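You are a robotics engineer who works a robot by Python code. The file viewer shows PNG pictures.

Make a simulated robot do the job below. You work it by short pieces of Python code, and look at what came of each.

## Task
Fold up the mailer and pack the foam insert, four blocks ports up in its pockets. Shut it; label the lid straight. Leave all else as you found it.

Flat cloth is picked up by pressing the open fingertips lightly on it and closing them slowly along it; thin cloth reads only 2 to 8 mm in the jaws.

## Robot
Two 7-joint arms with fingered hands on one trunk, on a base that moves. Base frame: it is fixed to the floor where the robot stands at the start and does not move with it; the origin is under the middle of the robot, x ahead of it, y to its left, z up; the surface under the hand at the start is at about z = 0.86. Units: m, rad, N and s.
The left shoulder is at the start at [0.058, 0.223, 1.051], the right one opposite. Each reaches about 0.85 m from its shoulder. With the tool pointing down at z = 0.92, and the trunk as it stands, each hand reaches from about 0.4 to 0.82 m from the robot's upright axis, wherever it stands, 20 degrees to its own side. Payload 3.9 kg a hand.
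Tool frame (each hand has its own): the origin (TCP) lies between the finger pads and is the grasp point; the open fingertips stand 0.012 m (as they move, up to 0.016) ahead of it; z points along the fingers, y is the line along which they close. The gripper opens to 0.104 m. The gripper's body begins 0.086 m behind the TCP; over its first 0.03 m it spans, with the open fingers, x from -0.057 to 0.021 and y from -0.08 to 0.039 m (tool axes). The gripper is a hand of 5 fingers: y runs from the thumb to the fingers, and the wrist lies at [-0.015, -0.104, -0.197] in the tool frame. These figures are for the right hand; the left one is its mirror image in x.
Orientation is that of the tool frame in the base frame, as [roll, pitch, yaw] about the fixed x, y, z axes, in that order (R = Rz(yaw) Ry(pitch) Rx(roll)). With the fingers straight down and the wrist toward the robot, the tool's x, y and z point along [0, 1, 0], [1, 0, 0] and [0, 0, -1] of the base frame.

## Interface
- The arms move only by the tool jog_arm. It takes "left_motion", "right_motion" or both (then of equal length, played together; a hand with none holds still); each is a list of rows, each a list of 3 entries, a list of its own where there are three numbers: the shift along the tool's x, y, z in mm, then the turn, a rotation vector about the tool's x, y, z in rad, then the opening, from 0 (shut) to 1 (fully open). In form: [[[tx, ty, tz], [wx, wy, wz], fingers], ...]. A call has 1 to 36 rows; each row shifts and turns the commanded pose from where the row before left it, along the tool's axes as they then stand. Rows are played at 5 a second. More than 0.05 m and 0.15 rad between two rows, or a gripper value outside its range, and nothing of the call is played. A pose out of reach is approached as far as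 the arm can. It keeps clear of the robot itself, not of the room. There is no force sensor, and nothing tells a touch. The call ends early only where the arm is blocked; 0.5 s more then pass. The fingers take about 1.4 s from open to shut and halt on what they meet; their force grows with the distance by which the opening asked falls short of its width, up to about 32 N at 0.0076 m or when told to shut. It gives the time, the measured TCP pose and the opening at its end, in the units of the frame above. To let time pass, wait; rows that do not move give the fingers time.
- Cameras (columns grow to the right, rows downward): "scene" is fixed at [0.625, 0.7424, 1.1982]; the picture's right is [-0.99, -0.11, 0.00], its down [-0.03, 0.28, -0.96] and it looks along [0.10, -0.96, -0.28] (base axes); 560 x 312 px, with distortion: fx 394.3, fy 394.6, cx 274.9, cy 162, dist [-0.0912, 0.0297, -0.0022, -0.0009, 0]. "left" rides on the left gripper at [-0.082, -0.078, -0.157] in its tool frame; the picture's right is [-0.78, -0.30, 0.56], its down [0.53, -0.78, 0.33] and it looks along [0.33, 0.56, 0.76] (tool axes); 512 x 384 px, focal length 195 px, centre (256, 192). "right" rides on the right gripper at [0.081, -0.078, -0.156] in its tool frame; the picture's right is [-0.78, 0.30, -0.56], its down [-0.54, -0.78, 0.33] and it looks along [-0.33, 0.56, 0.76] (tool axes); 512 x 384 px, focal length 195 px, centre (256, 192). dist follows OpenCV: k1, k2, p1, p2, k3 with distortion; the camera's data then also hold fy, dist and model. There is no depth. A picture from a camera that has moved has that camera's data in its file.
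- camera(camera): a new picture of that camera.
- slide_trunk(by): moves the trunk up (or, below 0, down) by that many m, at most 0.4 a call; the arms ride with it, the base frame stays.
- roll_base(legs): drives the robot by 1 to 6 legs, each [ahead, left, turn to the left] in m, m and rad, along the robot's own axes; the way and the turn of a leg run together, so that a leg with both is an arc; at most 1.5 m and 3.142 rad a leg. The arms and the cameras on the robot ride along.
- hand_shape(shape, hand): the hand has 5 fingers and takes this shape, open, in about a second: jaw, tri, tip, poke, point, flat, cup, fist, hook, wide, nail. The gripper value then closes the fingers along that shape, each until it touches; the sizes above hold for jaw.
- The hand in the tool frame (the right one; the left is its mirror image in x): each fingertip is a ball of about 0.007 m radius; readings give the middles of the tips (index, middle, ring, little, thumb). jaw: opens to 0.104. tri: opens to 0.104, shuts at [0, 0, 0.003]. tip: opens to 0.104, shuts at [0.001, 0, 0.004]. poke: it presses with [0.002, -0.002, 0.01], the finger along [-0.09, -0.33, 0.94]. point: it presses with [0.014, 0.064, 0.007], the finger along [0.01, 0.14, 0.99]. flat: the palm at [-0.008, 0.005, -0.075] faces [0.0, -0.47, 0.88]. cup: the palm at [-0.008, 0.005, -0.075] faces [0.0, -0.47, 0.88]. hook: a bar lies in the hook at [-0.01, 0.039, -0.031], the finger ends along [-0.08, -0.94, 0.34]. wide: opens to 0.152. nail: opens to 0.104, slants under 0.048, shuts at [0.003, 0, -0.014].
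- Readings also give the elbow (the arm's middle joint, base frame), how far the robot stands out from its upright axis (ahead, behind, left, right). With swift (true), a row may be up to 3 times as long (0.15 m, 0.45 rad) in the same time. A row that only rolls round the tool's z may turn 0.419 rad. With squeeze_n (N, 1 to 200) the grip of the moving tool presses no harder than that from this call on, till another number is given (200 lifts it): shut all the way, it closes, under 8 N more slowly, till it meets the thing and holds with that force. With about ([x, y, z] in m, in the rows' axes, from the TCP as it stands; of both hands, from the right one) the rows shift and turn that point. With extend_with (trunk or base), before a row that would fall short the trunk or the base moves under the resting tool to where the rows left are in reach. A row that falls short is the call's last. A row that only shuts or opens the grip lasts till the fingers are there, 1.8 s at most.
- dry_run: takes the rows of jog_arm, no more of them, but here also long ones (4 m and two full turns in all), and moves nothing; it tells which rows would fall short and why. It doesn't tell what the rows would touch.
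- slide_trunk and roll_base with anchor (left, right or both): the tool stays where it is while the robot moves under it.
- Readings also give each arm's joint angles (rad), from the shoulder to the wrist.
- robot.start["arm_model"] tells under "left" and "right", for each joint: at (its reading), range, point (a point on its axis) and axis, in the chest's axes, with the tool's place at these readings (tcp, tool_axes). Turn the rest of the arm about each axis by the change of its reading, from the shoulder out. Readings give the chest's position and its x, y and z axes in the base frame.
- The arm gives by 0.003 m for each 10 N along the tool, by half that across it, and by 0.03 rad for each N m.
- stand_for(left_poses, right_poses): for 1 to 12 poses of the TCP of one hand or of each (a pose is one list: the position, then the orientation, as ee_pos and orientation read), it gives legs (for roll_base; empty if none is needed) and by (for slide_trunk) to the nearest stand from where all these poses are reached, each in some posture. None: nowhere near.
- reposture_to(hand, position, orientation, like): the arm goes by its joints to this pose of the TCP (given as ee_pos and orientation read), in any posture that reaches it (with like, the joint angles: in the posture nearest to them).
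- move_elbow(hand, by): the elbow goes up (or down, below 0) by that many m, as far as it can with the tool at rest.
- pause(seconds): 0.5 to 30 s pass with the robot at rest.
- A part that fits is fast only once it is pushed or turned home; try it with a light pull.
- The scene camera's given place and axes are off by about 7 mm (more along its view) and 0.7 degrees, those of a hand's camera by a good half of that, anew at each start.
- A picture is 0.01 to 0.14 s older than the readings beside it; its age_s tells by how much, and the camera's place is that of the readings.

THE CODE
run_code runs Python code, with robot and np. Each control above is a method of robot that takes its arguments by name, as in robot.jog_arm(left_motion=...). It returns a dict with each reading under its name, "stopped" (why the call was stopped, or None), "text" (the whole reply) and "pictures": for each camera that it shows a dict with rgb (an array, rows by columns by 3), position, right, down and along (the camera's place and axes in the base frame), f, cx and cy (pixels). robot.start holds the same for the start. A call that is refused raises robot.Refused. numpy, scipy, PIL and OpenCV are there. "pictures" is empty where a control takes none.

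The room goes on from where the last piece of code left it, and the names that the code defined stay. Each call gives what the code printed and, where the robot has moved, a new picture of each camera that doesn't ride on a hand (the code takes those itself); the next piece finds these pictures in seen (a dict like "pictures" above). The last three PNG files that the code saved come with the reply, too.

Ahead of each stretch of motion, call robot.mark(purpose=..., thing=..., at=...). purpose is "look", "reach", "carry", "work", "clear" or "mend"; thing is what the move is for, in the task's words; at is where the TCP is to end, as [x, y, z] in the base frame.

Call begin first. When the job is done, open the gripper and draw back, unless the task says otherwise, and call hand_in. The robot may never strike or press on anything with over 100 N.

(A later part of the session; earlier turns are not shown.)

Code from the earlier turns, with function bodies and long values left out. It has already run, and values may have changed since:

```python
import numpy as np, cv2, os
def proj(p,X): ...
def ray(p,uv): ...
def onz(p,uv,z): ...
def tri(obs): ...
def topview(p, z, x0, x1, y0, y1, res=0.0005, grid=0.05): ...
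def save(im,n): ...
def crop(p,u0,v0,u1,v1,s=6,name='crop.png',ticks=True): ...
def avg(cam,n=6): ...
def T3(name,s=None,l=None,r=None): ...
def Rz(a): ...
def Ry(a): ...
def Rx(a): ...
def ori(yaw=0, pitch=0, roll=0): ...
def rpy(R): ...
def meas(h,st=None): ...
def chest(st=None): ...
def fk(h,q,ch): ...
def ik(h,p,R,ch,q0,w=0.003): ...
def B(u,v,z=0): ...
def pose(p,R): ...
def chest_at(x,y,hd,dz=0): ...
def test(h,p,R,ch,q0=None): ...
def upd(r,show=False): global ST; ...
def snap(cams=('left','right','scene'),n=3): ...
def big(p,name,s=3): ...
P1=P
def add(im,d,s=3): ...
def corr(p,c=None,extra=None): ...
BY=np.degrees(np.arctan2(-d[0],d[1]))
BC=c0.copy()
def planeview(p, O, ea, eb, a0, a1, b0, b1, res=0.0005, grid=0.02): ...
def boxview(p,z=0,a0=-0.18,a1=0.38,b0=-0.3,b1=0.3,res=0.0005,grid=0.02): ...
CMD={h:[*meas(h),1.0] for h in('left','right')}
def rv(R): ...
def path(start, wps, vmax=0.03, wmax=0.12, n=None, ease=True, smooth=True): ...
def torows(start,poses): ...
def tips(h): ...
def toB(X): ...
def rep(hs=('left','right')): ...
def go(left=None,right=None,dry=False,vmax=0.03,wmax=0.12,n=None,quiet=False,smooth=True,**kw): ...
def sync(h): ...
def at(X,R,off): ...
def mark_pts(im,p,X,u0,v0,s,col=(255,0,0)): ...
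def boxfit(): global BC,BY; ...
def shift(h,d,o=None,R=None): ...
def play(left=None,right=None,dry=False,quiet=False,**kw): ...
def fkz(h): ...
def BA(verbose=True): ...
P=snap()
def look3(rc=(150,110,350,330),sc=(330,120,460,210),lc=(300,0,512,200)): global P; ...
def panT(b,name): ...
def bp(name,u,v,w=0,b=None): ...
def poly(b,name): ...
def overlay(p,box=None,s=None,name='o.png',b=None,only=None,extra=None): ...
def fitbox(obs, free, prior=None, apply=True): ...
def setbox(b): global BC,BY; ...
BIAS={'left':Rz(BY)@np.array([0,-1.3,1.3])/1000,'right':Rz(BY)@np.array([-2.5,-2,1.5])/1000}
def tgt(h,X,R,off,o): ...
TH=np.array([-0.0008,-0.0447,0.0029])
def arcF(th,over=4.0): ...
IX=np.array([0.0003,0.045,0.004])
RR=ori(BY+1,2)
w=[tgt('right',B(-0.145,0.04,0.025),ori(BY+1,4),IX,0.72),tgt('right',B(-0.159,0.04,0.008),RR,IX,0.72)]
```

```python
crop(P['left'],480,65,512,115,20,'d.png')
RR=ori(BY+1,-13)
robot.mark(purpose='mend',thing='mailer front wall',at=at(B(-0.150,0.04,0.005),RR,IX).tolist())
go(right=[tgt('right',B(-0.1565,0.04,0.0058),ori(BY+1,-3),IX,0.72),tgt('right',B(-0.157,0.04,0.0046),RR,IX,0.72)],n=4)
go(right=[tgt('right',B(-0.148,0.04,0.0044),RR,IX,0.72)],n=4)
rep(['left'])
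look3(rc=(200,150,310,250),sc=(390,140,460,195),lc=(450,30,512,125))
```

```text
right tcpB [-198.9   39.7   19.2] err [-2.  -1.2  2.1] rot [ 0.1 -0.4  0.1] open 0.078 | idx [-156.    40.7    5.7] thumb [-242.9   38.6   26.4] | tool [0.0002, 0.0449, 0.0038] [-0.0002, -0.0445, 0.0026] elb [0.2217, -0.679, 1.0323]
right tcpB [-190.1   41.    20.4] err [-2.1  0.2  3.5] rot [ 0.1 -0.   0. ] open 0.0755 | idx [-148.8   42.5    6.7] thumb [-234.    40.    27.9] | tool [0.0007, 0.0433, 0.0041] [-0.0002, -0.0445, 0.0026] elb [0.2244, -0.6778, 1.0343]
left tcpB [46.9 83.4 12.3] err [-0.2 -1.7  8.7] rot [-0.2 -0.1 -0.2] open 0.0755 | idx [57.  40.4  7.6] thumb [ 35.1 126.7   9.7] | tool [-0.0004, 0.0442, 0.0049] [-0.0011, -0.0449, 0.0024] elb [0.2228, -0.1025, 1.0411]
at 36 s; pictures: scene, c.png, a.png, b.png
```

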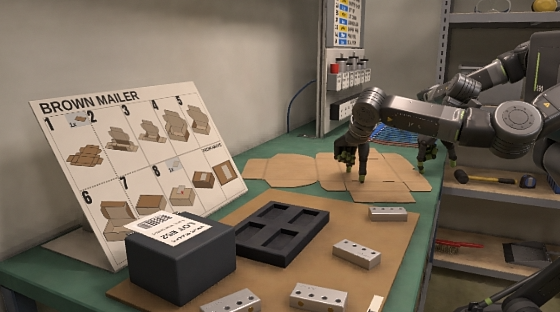

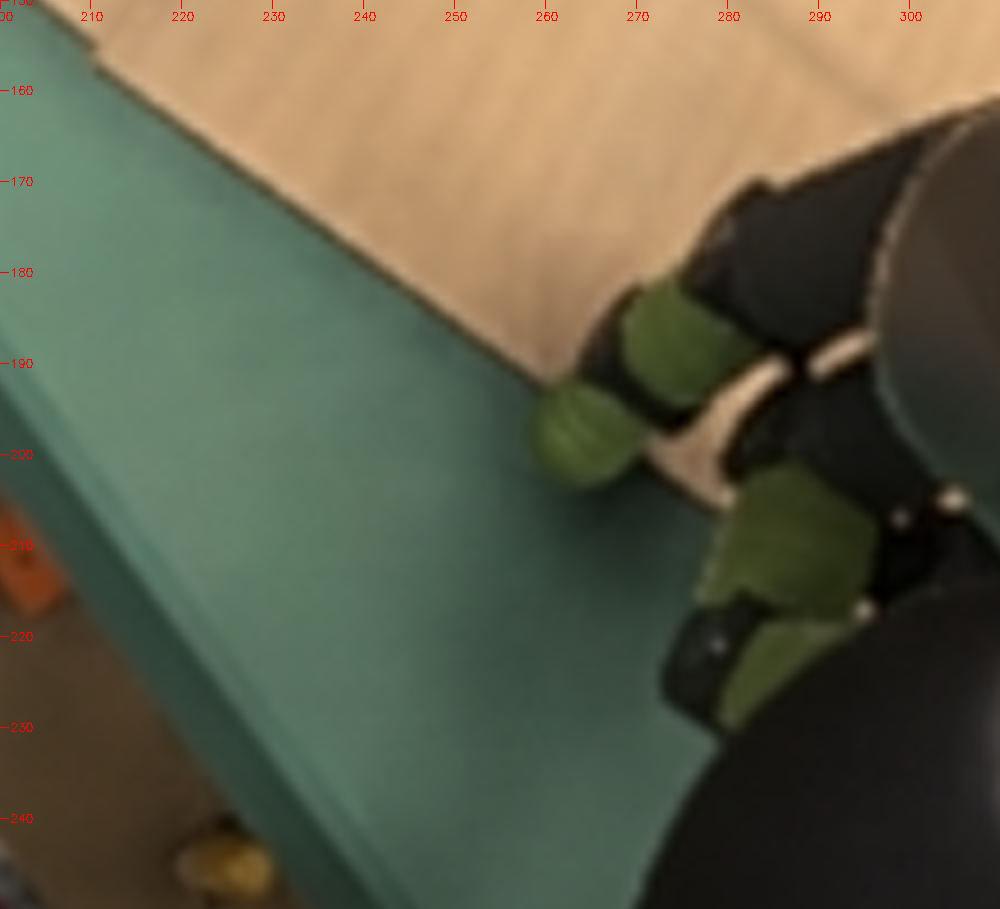

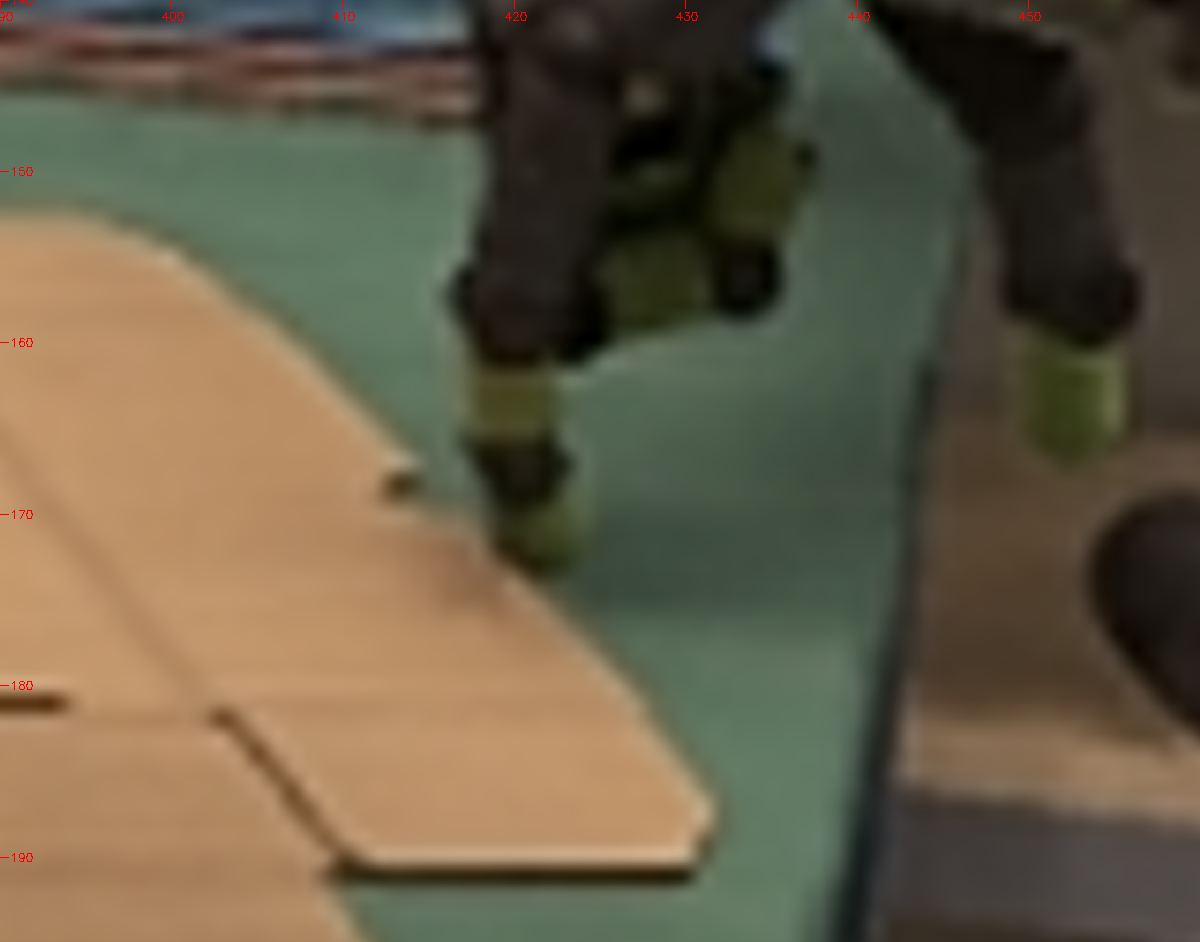

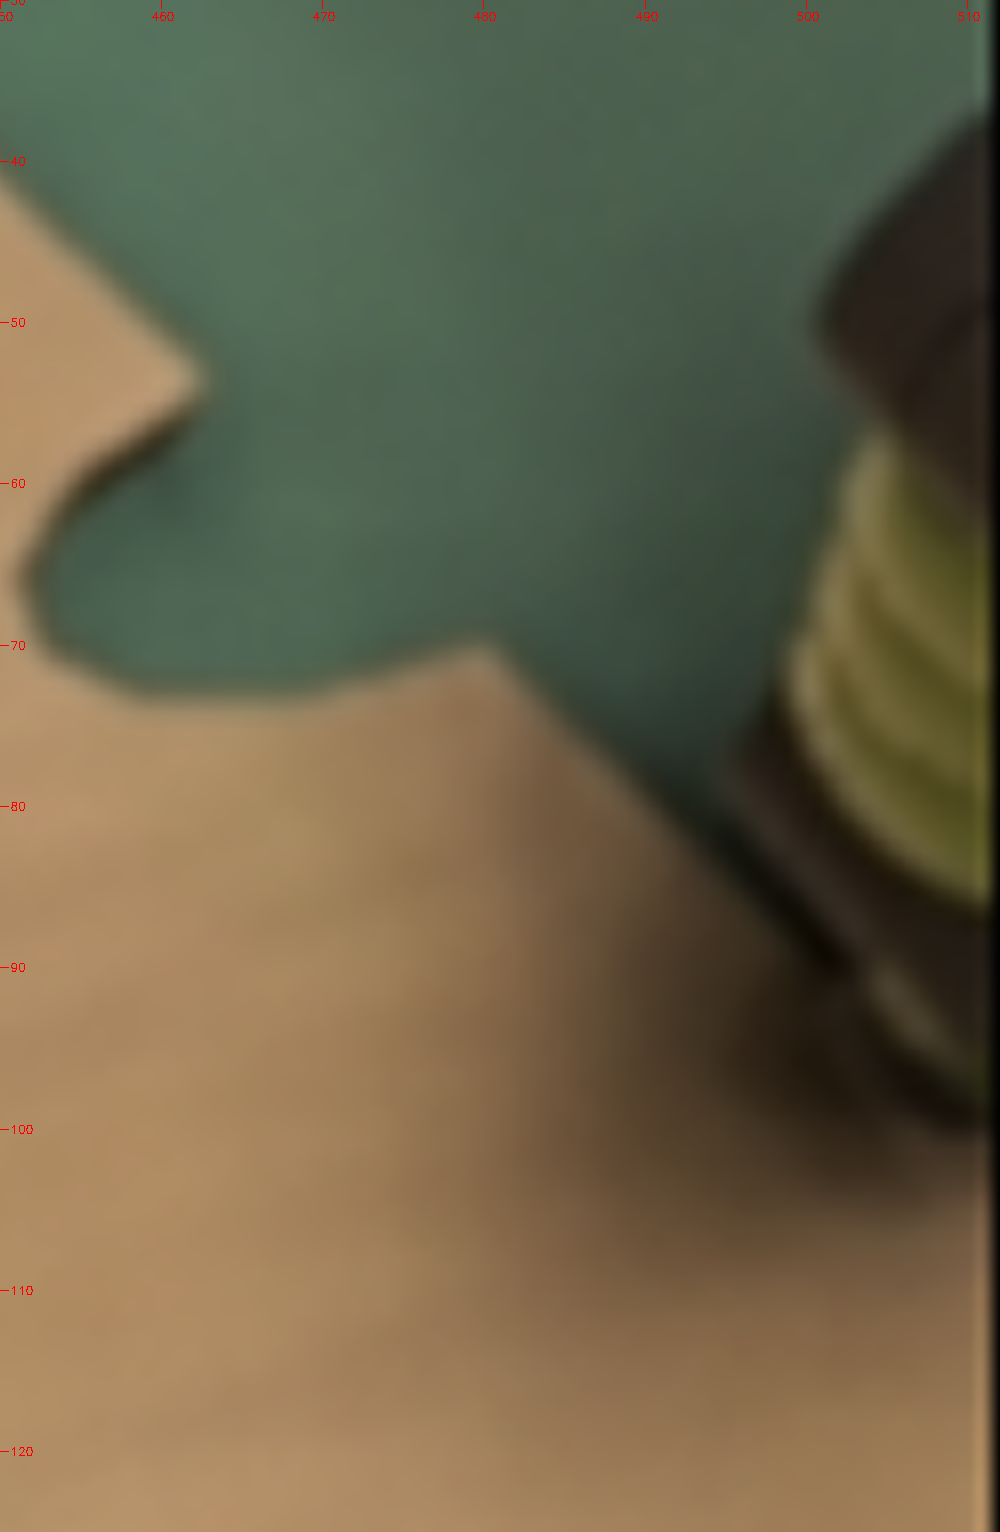

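```python
robot.mark(purpose='work',thing='mailer front wall',at=at(B(-0.146,0.04,0.02),RR,IX).tolist())
def arcI(th):
    t=np.radians(th); u=-76.5-65.5*np.cos(t)-5.5; z=65.5*np.sin(t)+4.4
    return tgt('right',B(u/1000,0.04,z/1000),ori(BY+1,-13+0.8*th),IX,0.72)
play(right=[arcI(t) for t in(1,2.5,4.5,7,10,13)])
look3(rc=(170,120,330,280),sc=(390,140,460,195),lc=(400,0,512,125))
```

```text
right tcpB [-189.8   40.2   24.3] err [-2.2 -0.6  0.6] rot [ 0.  -0.   0.2] open 0.0778 | idx [-145.    40.3   18.7] thumb [-234.4   39.1   23.7] | tool [-0.0008, 0.045, 0.0036] [-0.0002, -0.0445, 0.0026] elb [0.2213, -0.6815, 1.0346]
at 38 s; pictures: scene, c.png, a.png, b.png
```

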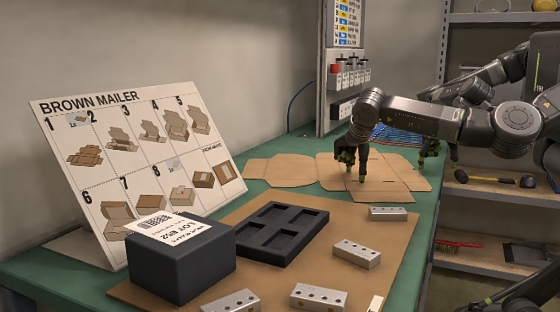

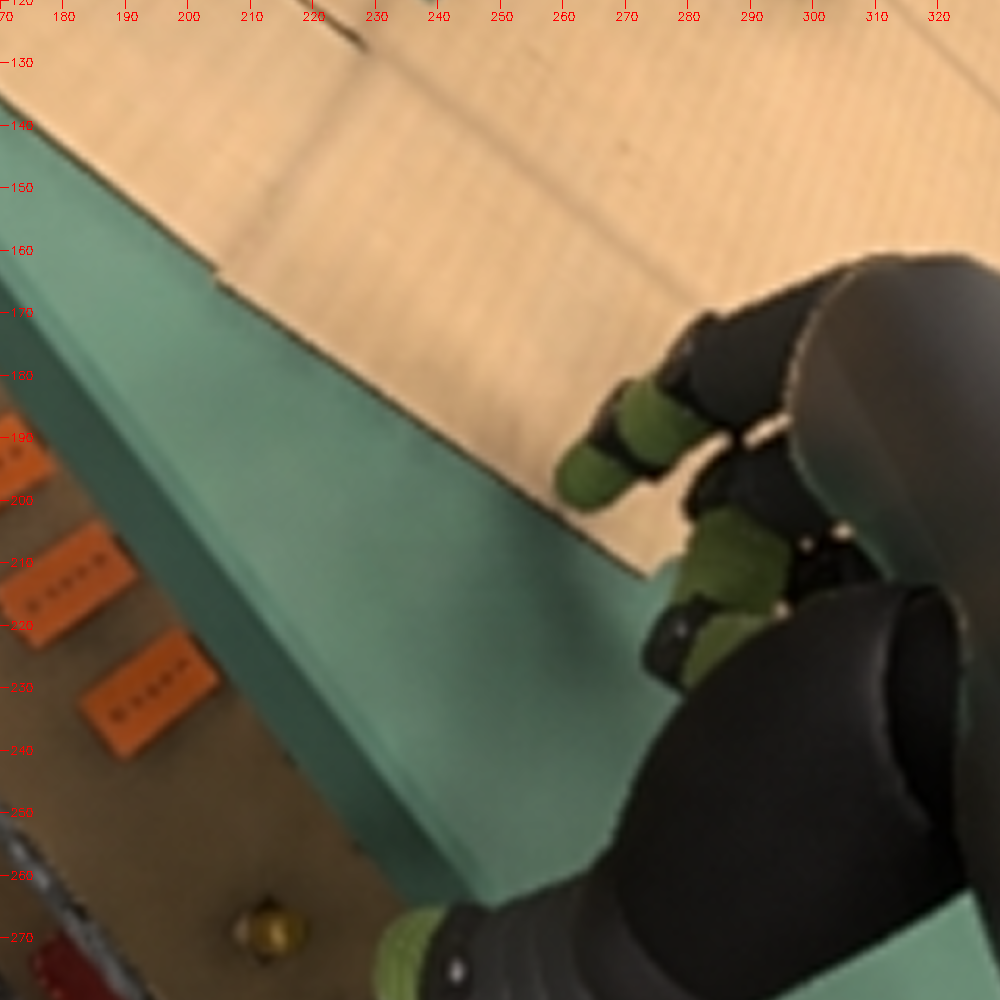

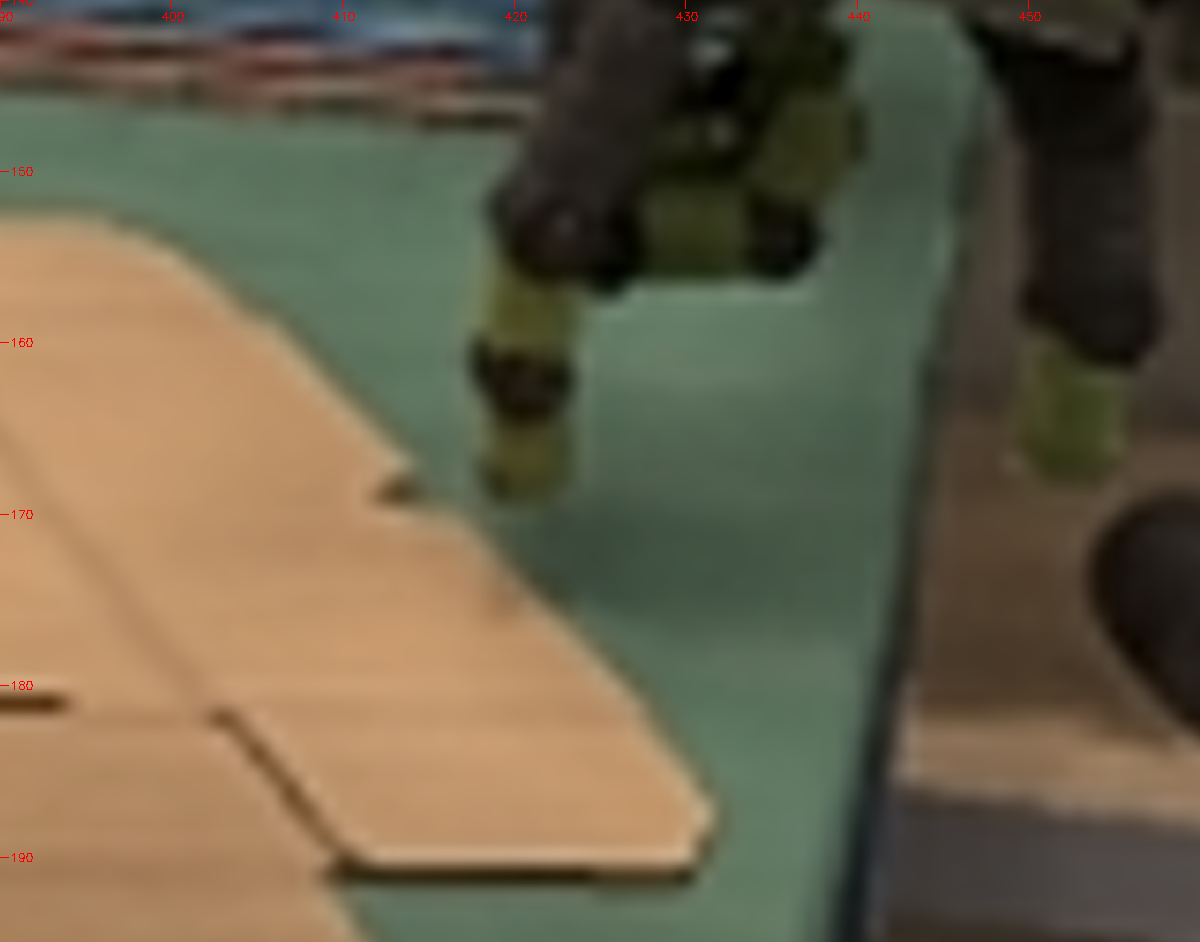

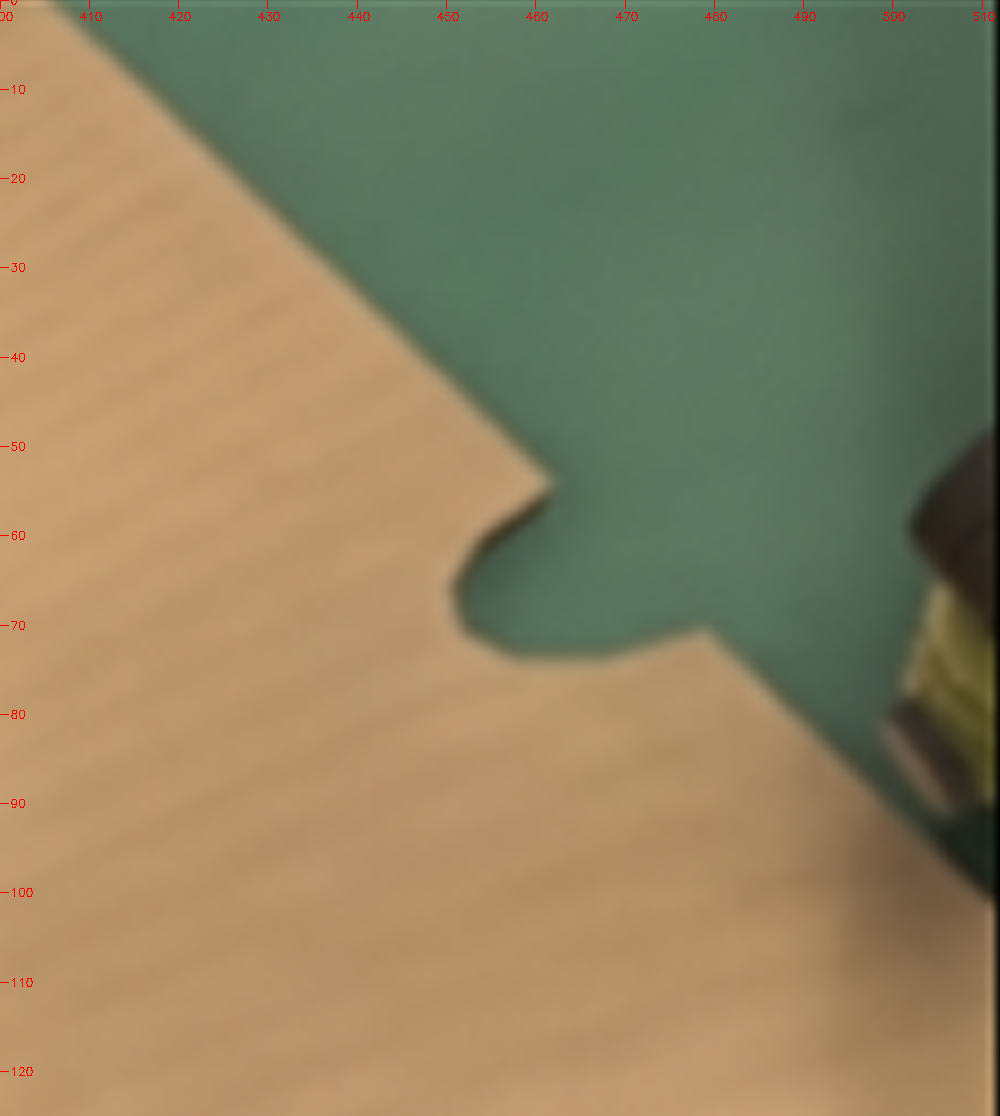

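```python
save(topview(corr(P1['right']),0.86,0.1,0.9,-0.85,-0.05,0.0007),'a.png')
save(topview(corr(P1['left']),0.86,0.2,0.9,-0.5,0.2,0.0007),'b.png')
overlay(P['right'],name='c.png')
```

```text
at 38 s; pictures: a.png, b.png, c.png
```

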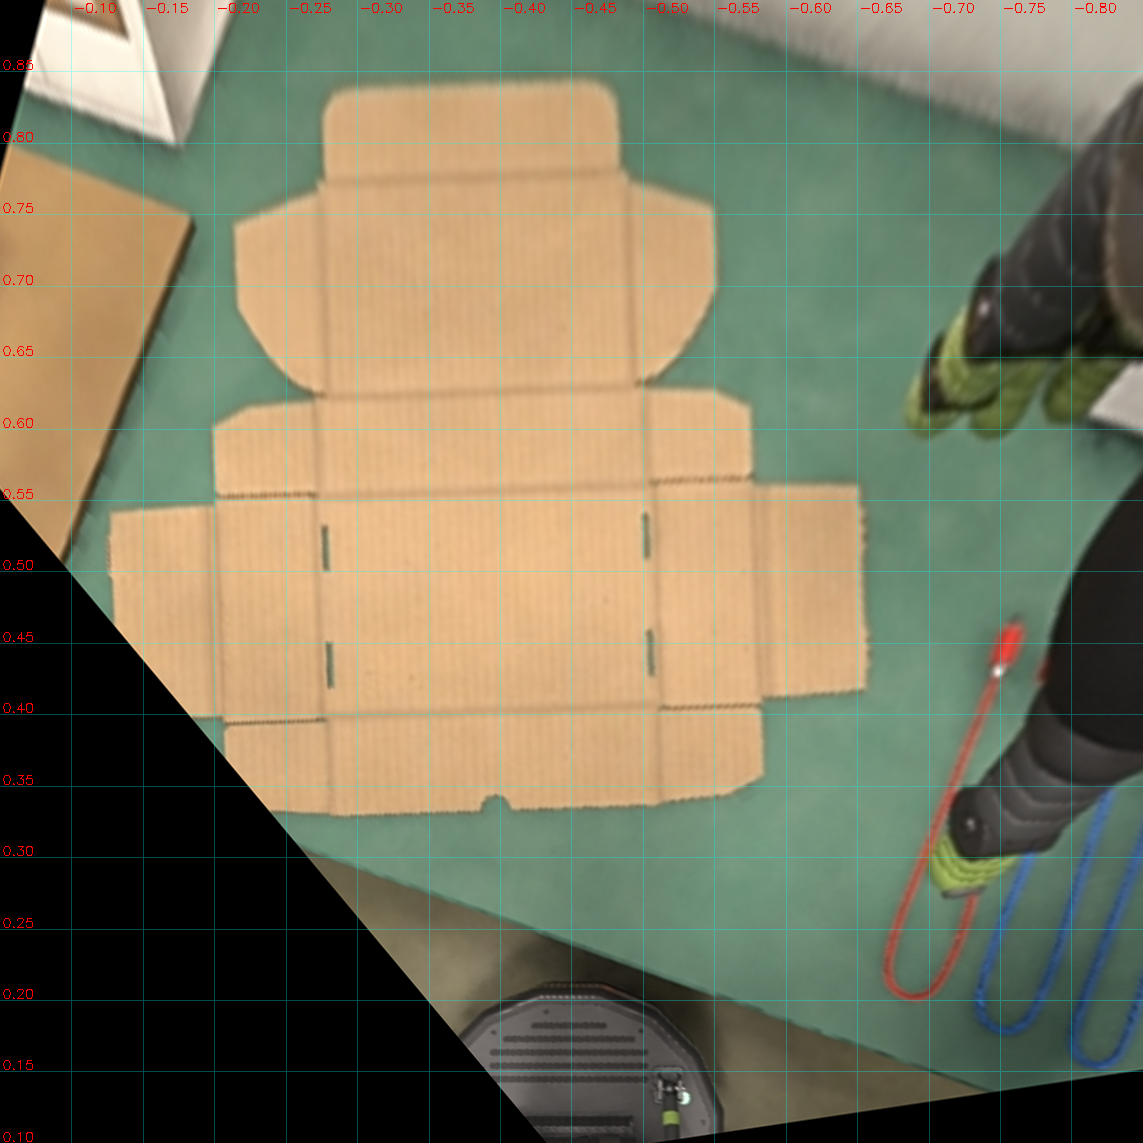

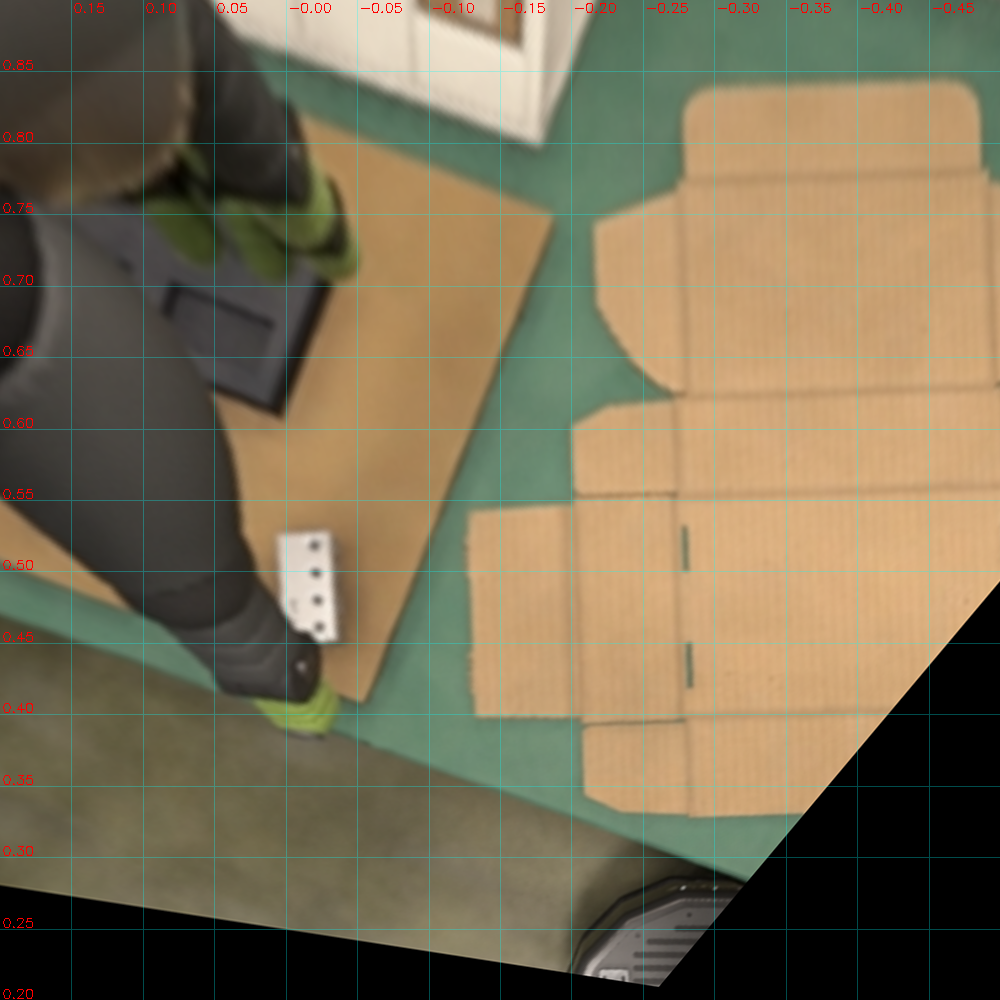

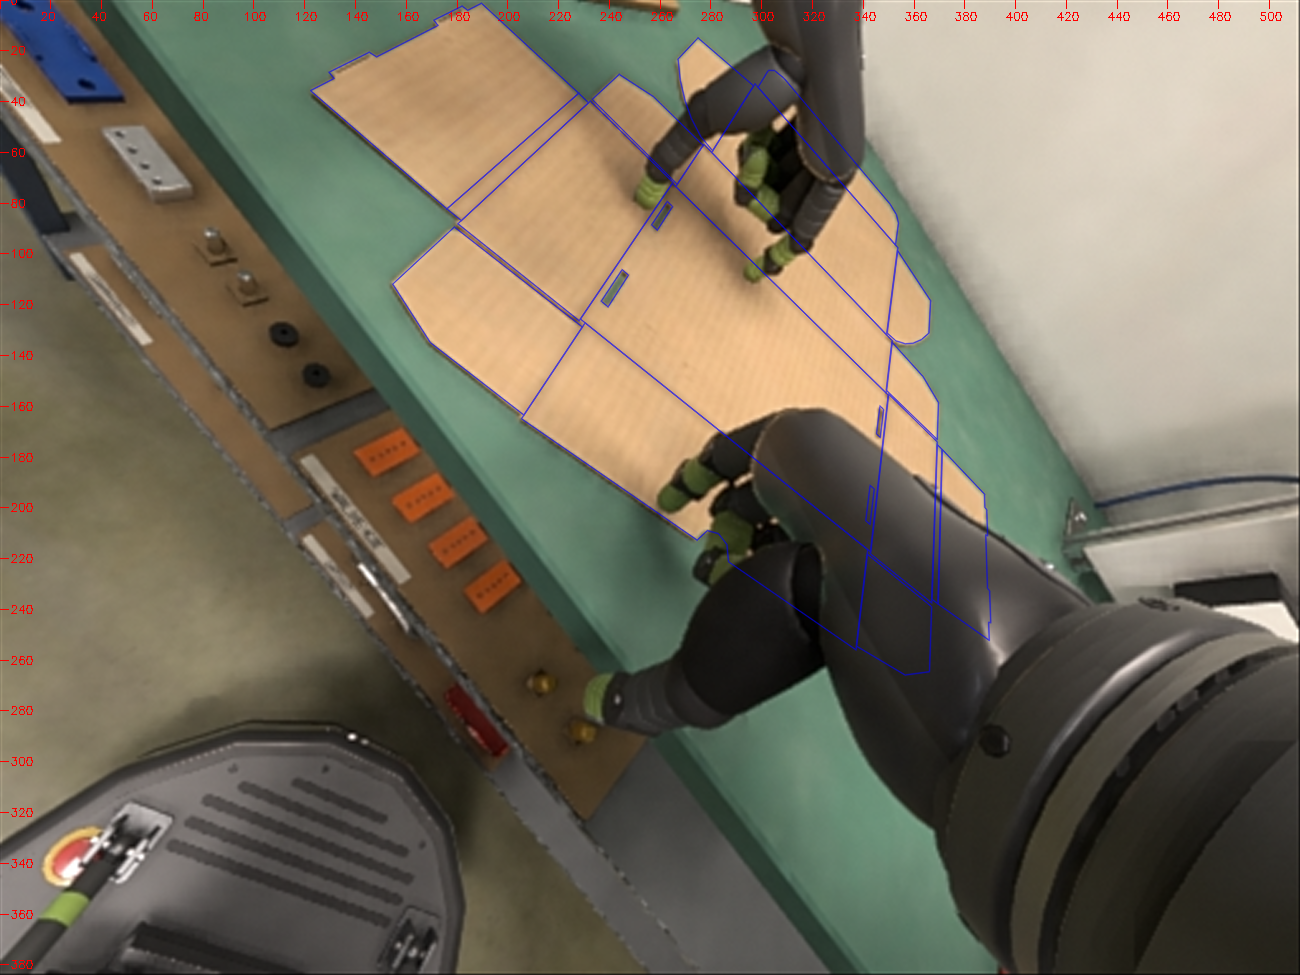

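```python
TY=-19.4; EN=Rz(TY)[:,0]; EE=Rz(TY)[:,1]; NEDGE=0.376
def T(n,e,z=0.0): return EN*n+EE*e+np.array([0,0,0.8625+z])
def toT(X): X=np.asarray(X); return np.stack([X@EN,X@EE,X[...,2]-0.8625],-1)
RR=ori(BY,0.6); MID=np.array([0,0,0.0033])
X=B(-0.023,-0.05,0.0050)
robot.mark(purpose='reach',thing='mailer base',at=at(X,RR,MID).tolist())
go(shift('left',[0,0,3.5]),[tgt('right',B(-0.09,-0.015,0.03),RR,MID,0.72),tgt('right',B(-0.026,-0.048,0.017),RR,MID,0.72),tgt('right',X,RR,MID,0.72)],vmax=0.022)
# rigid slide of both hands with the blank
def rigid(hs,c1,yaw1,n):
    out={h:[] for h in hs}; t=np.arange(1,n+1)/n; t=t*t*(3-2*t)
    for s in t:
        Q=Rz((yaw1-BY)*s); c=BC+(c1-BC)*s
        for h in hs: out[h].append((c+Q@(CMD[h][0]+BIAS[h]-BC)-BIAS[h],Q@CMD[h][1],CMD[h][2]))
    return out
C1=T(0.4205,-0.235); print(C1)
D=rigid(('left','right'),C1,TY,16); play(**D,dry=True)
```

```text
left tcpB [46.2 83.  11.6] err [-0.9 -2.1  4.5] rot [-0.  -0.  -0.1] open 0.074 | idx [55.7 42.7  7.7] thumb [ 33.3 125.1   7.5] | tool [-0.0004, 0.0415, 0.0039] [-0.0024, -0.0439, 0.0041] elb [0.2242, -0.1014, 1.0401]
right tcpB [-21.8 -48.1  12. ] err [-1.8  0.   5.2] rot [0.2 0.2 0.1] open 0.0777 | idx [ 20.7 -48.    8. ] thumb [-67.3 -48.3   9. ] | tool [0.0, 0.0425, 0.0043] [-0.0001, -0.0455, 0.0027] elb [0.2202, -0.7337, 1.0599]
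[ 0.31856726 -0.36133108  0.8625    ]
16 rows: ['every row is in reach']
at 41 s; pictures: scene
```

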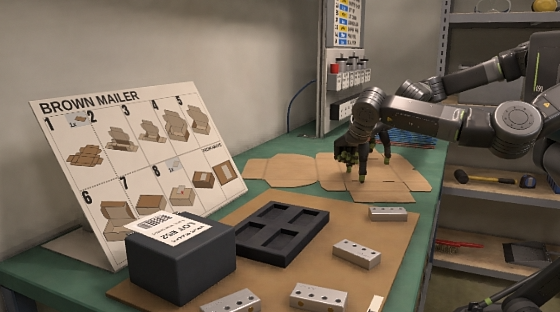

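```python
robot.mark(purpose='carry',thing='mailer blank to the bench edge',at=D['right'][-1][0].tolist())
for h in D: D[h]=[(p+[0,0,0.001],R,o) for p,R,o in D[h]]
play(**D)
setbox(dict(x=C1[0],y=C1[1],yaw=TY)); rep()
P=snap(); overlay(P['left'],name='a.png'); overlay(P['right'],name='b.png'); overlay(P['scene'],(280,90,560,260),name='c.png')
```

```text
left tcpB [-84.5  98.9  12. ] err [ 0.4 -1.8  3.9] rot [-0.2 -0.3  0.1] open 0.072 | idx [-90.5  55.7   8.7] thumb [-76.6 142.4   8.2] | tool [0.0003, 0.0436, 0.0034] [0.0015, -0.0442, 0.0037] elb [0.1673, -0.0309, 1.0003]
right tcpB [-200.6    3.5    8.3] err [-3.  -0.8  0.5] rot [-0.4 -0.3  0.3] open 0.0746 | idx [-161.2  -12.5    4.7] thumb [-242.8   20.5    4.8] | tool [0.0, 0.0425, 0.0043] [-0.0001, -0.0455, 0.0027] elb [0.2256, -0.6764, 1.0357]
left tcpB [47.6 83.5 12. ] err [ 1.1 -1.5  3.9] rot [-0.2 -0.3  0.1] open 0.072 | idx [58.5 41.3  8.7] thumb [ 38.3 126.7   8.2] | tool [0.0003, 0.0436, 0.0034] [0.0015, -0.0442, 0.0037] elb [0.1673, -0.0309, 1.0003]
right tcpB [-23.4 -48.9   8.3] err [-2.5 -1.8  0.5] rot [-0.4 -0.3  0.3] open 0.0746 | idx [ 19.1 -48.7   4.7] thumb [-68.9 -49.3   4.8] | tool [0.0, 0.0425, 0.0043] [-0.0001, -0.0455, 0.0027] elb [0.2256, -0.6764, 1.0357]
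at 45 s; pictures: scene, a.png, b.png, c.png
```

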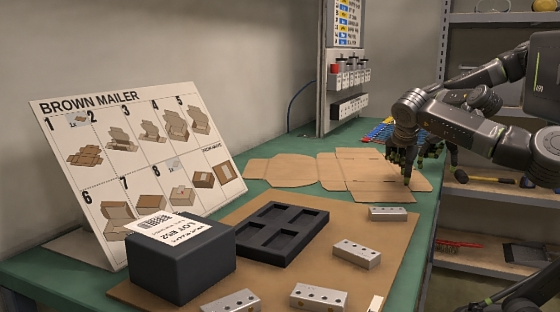

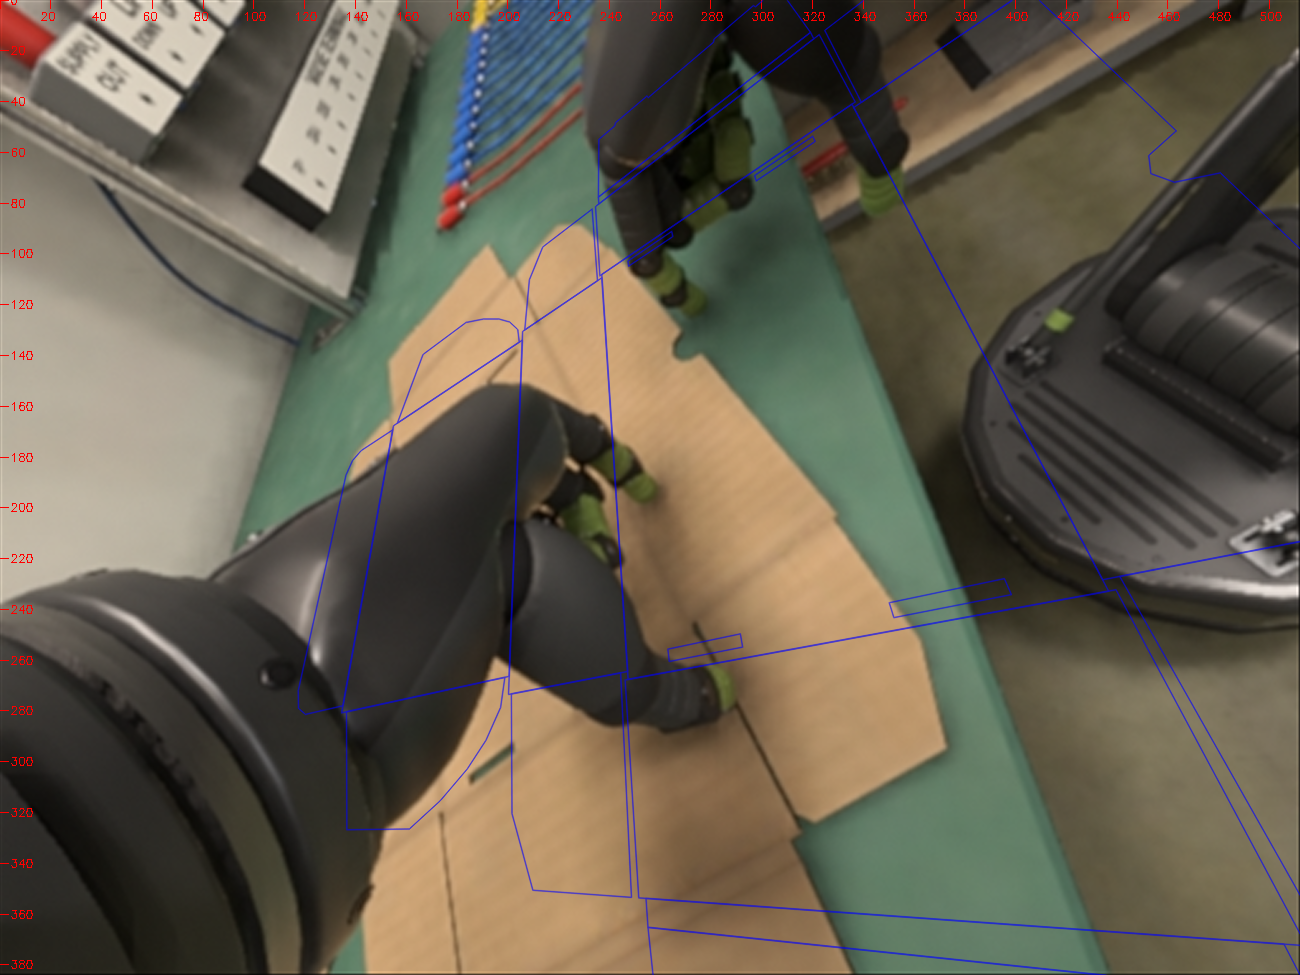

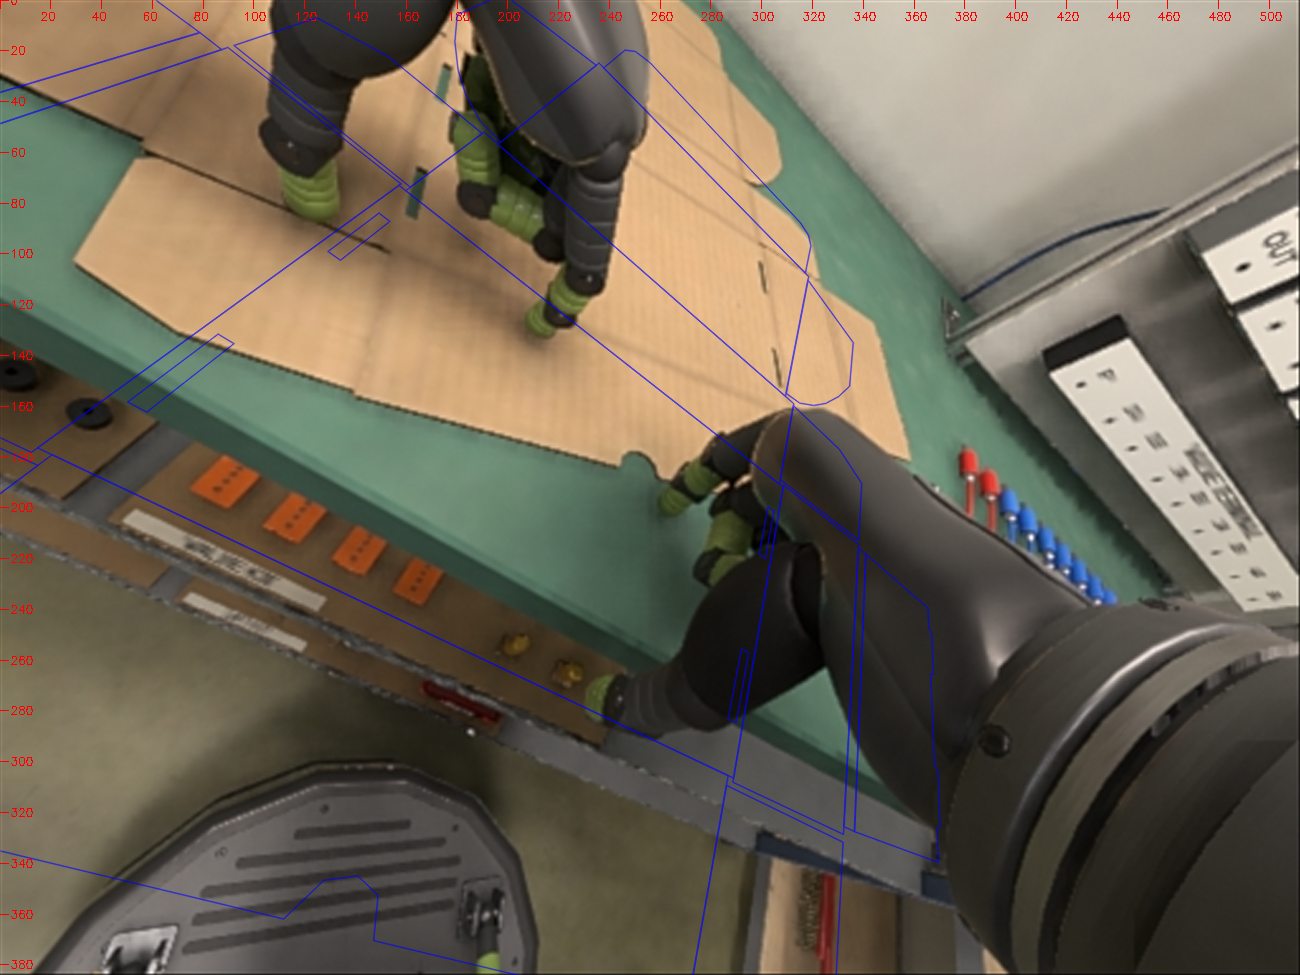

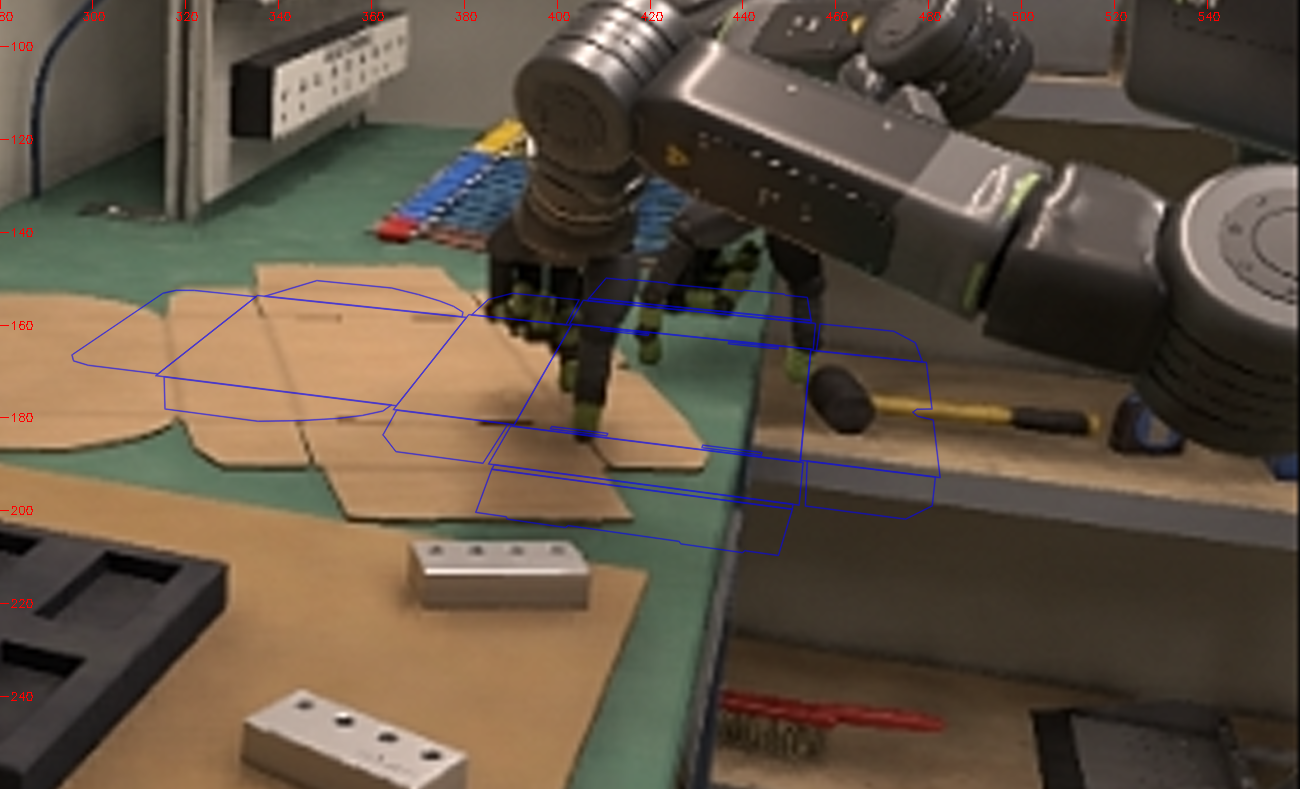

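```python
setbox(dict(x=0.4807,y=-0.3927,yaw=3.0))
l,r=P['left'],P['right']
fitbox([(l,'earFL',-128,187,372.5,294.5),(l,'earFL',-81,187,321,324),(l,'inR',-71,-261,192,97),(l,'inR',71,-261,153,143),(l,'front',-146.3,115,329,203.5),(l,'front',-146.3,11,276.5,139.5),
 (r,'earFL',-128,187,29.5,103),(r,'front',-146.3,115,140,156.5),(r,'front',-146.3,11,243.5,183.5),(r,'base',-41,112,164,76),(r,'base',41,112,174.5,33),(r,'inR',71,-261,344,127)],['x','y','yaw'])
IXL=np.array([-0.0002,0.0435,0.0045]); IX=np.array([0.0,0.0440,0.004])
RL=ori(BY-45,-11); RR=ori(BY+35,-11)
wl=[(CMD['left'][0]+[0.01,0,0.02],None,0.7),tgt('left',B(0.085,0.19,0.028),RL,IXL,0.7),tgt('left',B(0.094,0.201,0.011),RL,IXL,0.7)]
wr=[(CMD['right'][0]+[0.005,-0.003,0.024],None,0.72),tgt('right',B(0.085,-0.19,0.028),RR,IX,0.72),tgt('right',B(0.094,-0.201,0.011),RR,IX,0.72)]
go(wl,wr,dry=True)
```

```text
{'x': np.float64(0.4777), 'y': np.float64(-0.3918), 'yaw': np.float64(2.7)} res [[0.4, -1.7], [-3.4, 0.3], [0.1, -0.8], [-0.0, -0.4], [0.9, -2.8], [-0.2, -1.0], [-0.1, -0.5], [-0.0, -0.9], [0.1, -0.1], [-0.3, -0.7], [-0.2, -1.5], [-0.4, -0.2]]
16 rows: ['every row is in reach']
at 45 s; pictures: scene
```

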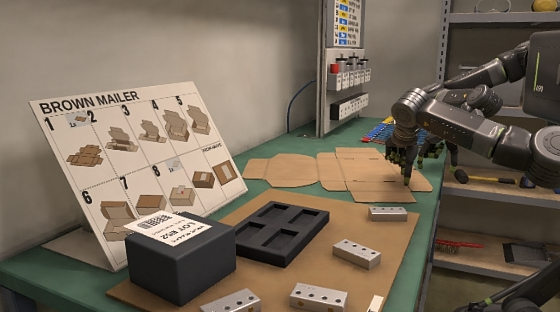

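```python
robot.mark(purpose='mend',thing='mailer blank (hook its side flaps)',at=wr[-1][0].tolist())
go(wl,wr)
P=snap(); overlay(P['left'],name='a.png'); overlay(P['right'],name='b.png')
```

```text
left tcpB [ 64.9 231.7  23.9] err [ 0.4 -0.4  1.5] rot [-0.3 -0.  -0.2] open 0.0721 | idx [ 93.4 201.8  11.9] thumb [ 34.1 262.3  29.8] | tool [-0.0008, 0.0428, 0.004] [-0.0004, -0.0438, 0.0024] elb [0.1988, -0.0288, 1.0543]
right tcpB [  59.  -223.8   21. ] err [-3.3 -0.4 -0.8] rot [-0.3  0.3  0.2] open 0.0768 | idx [  93.4 -198.8    8.3] thumb [  22.2 -249.9   27.4] | tool [0.0005, 0.0442, 0.004] [-0.0001, -0.0455, 0.0027] elb [0.2243, -0.7733, 1.1235]
at 49 s; pictures: scene, a.png, b.png
```

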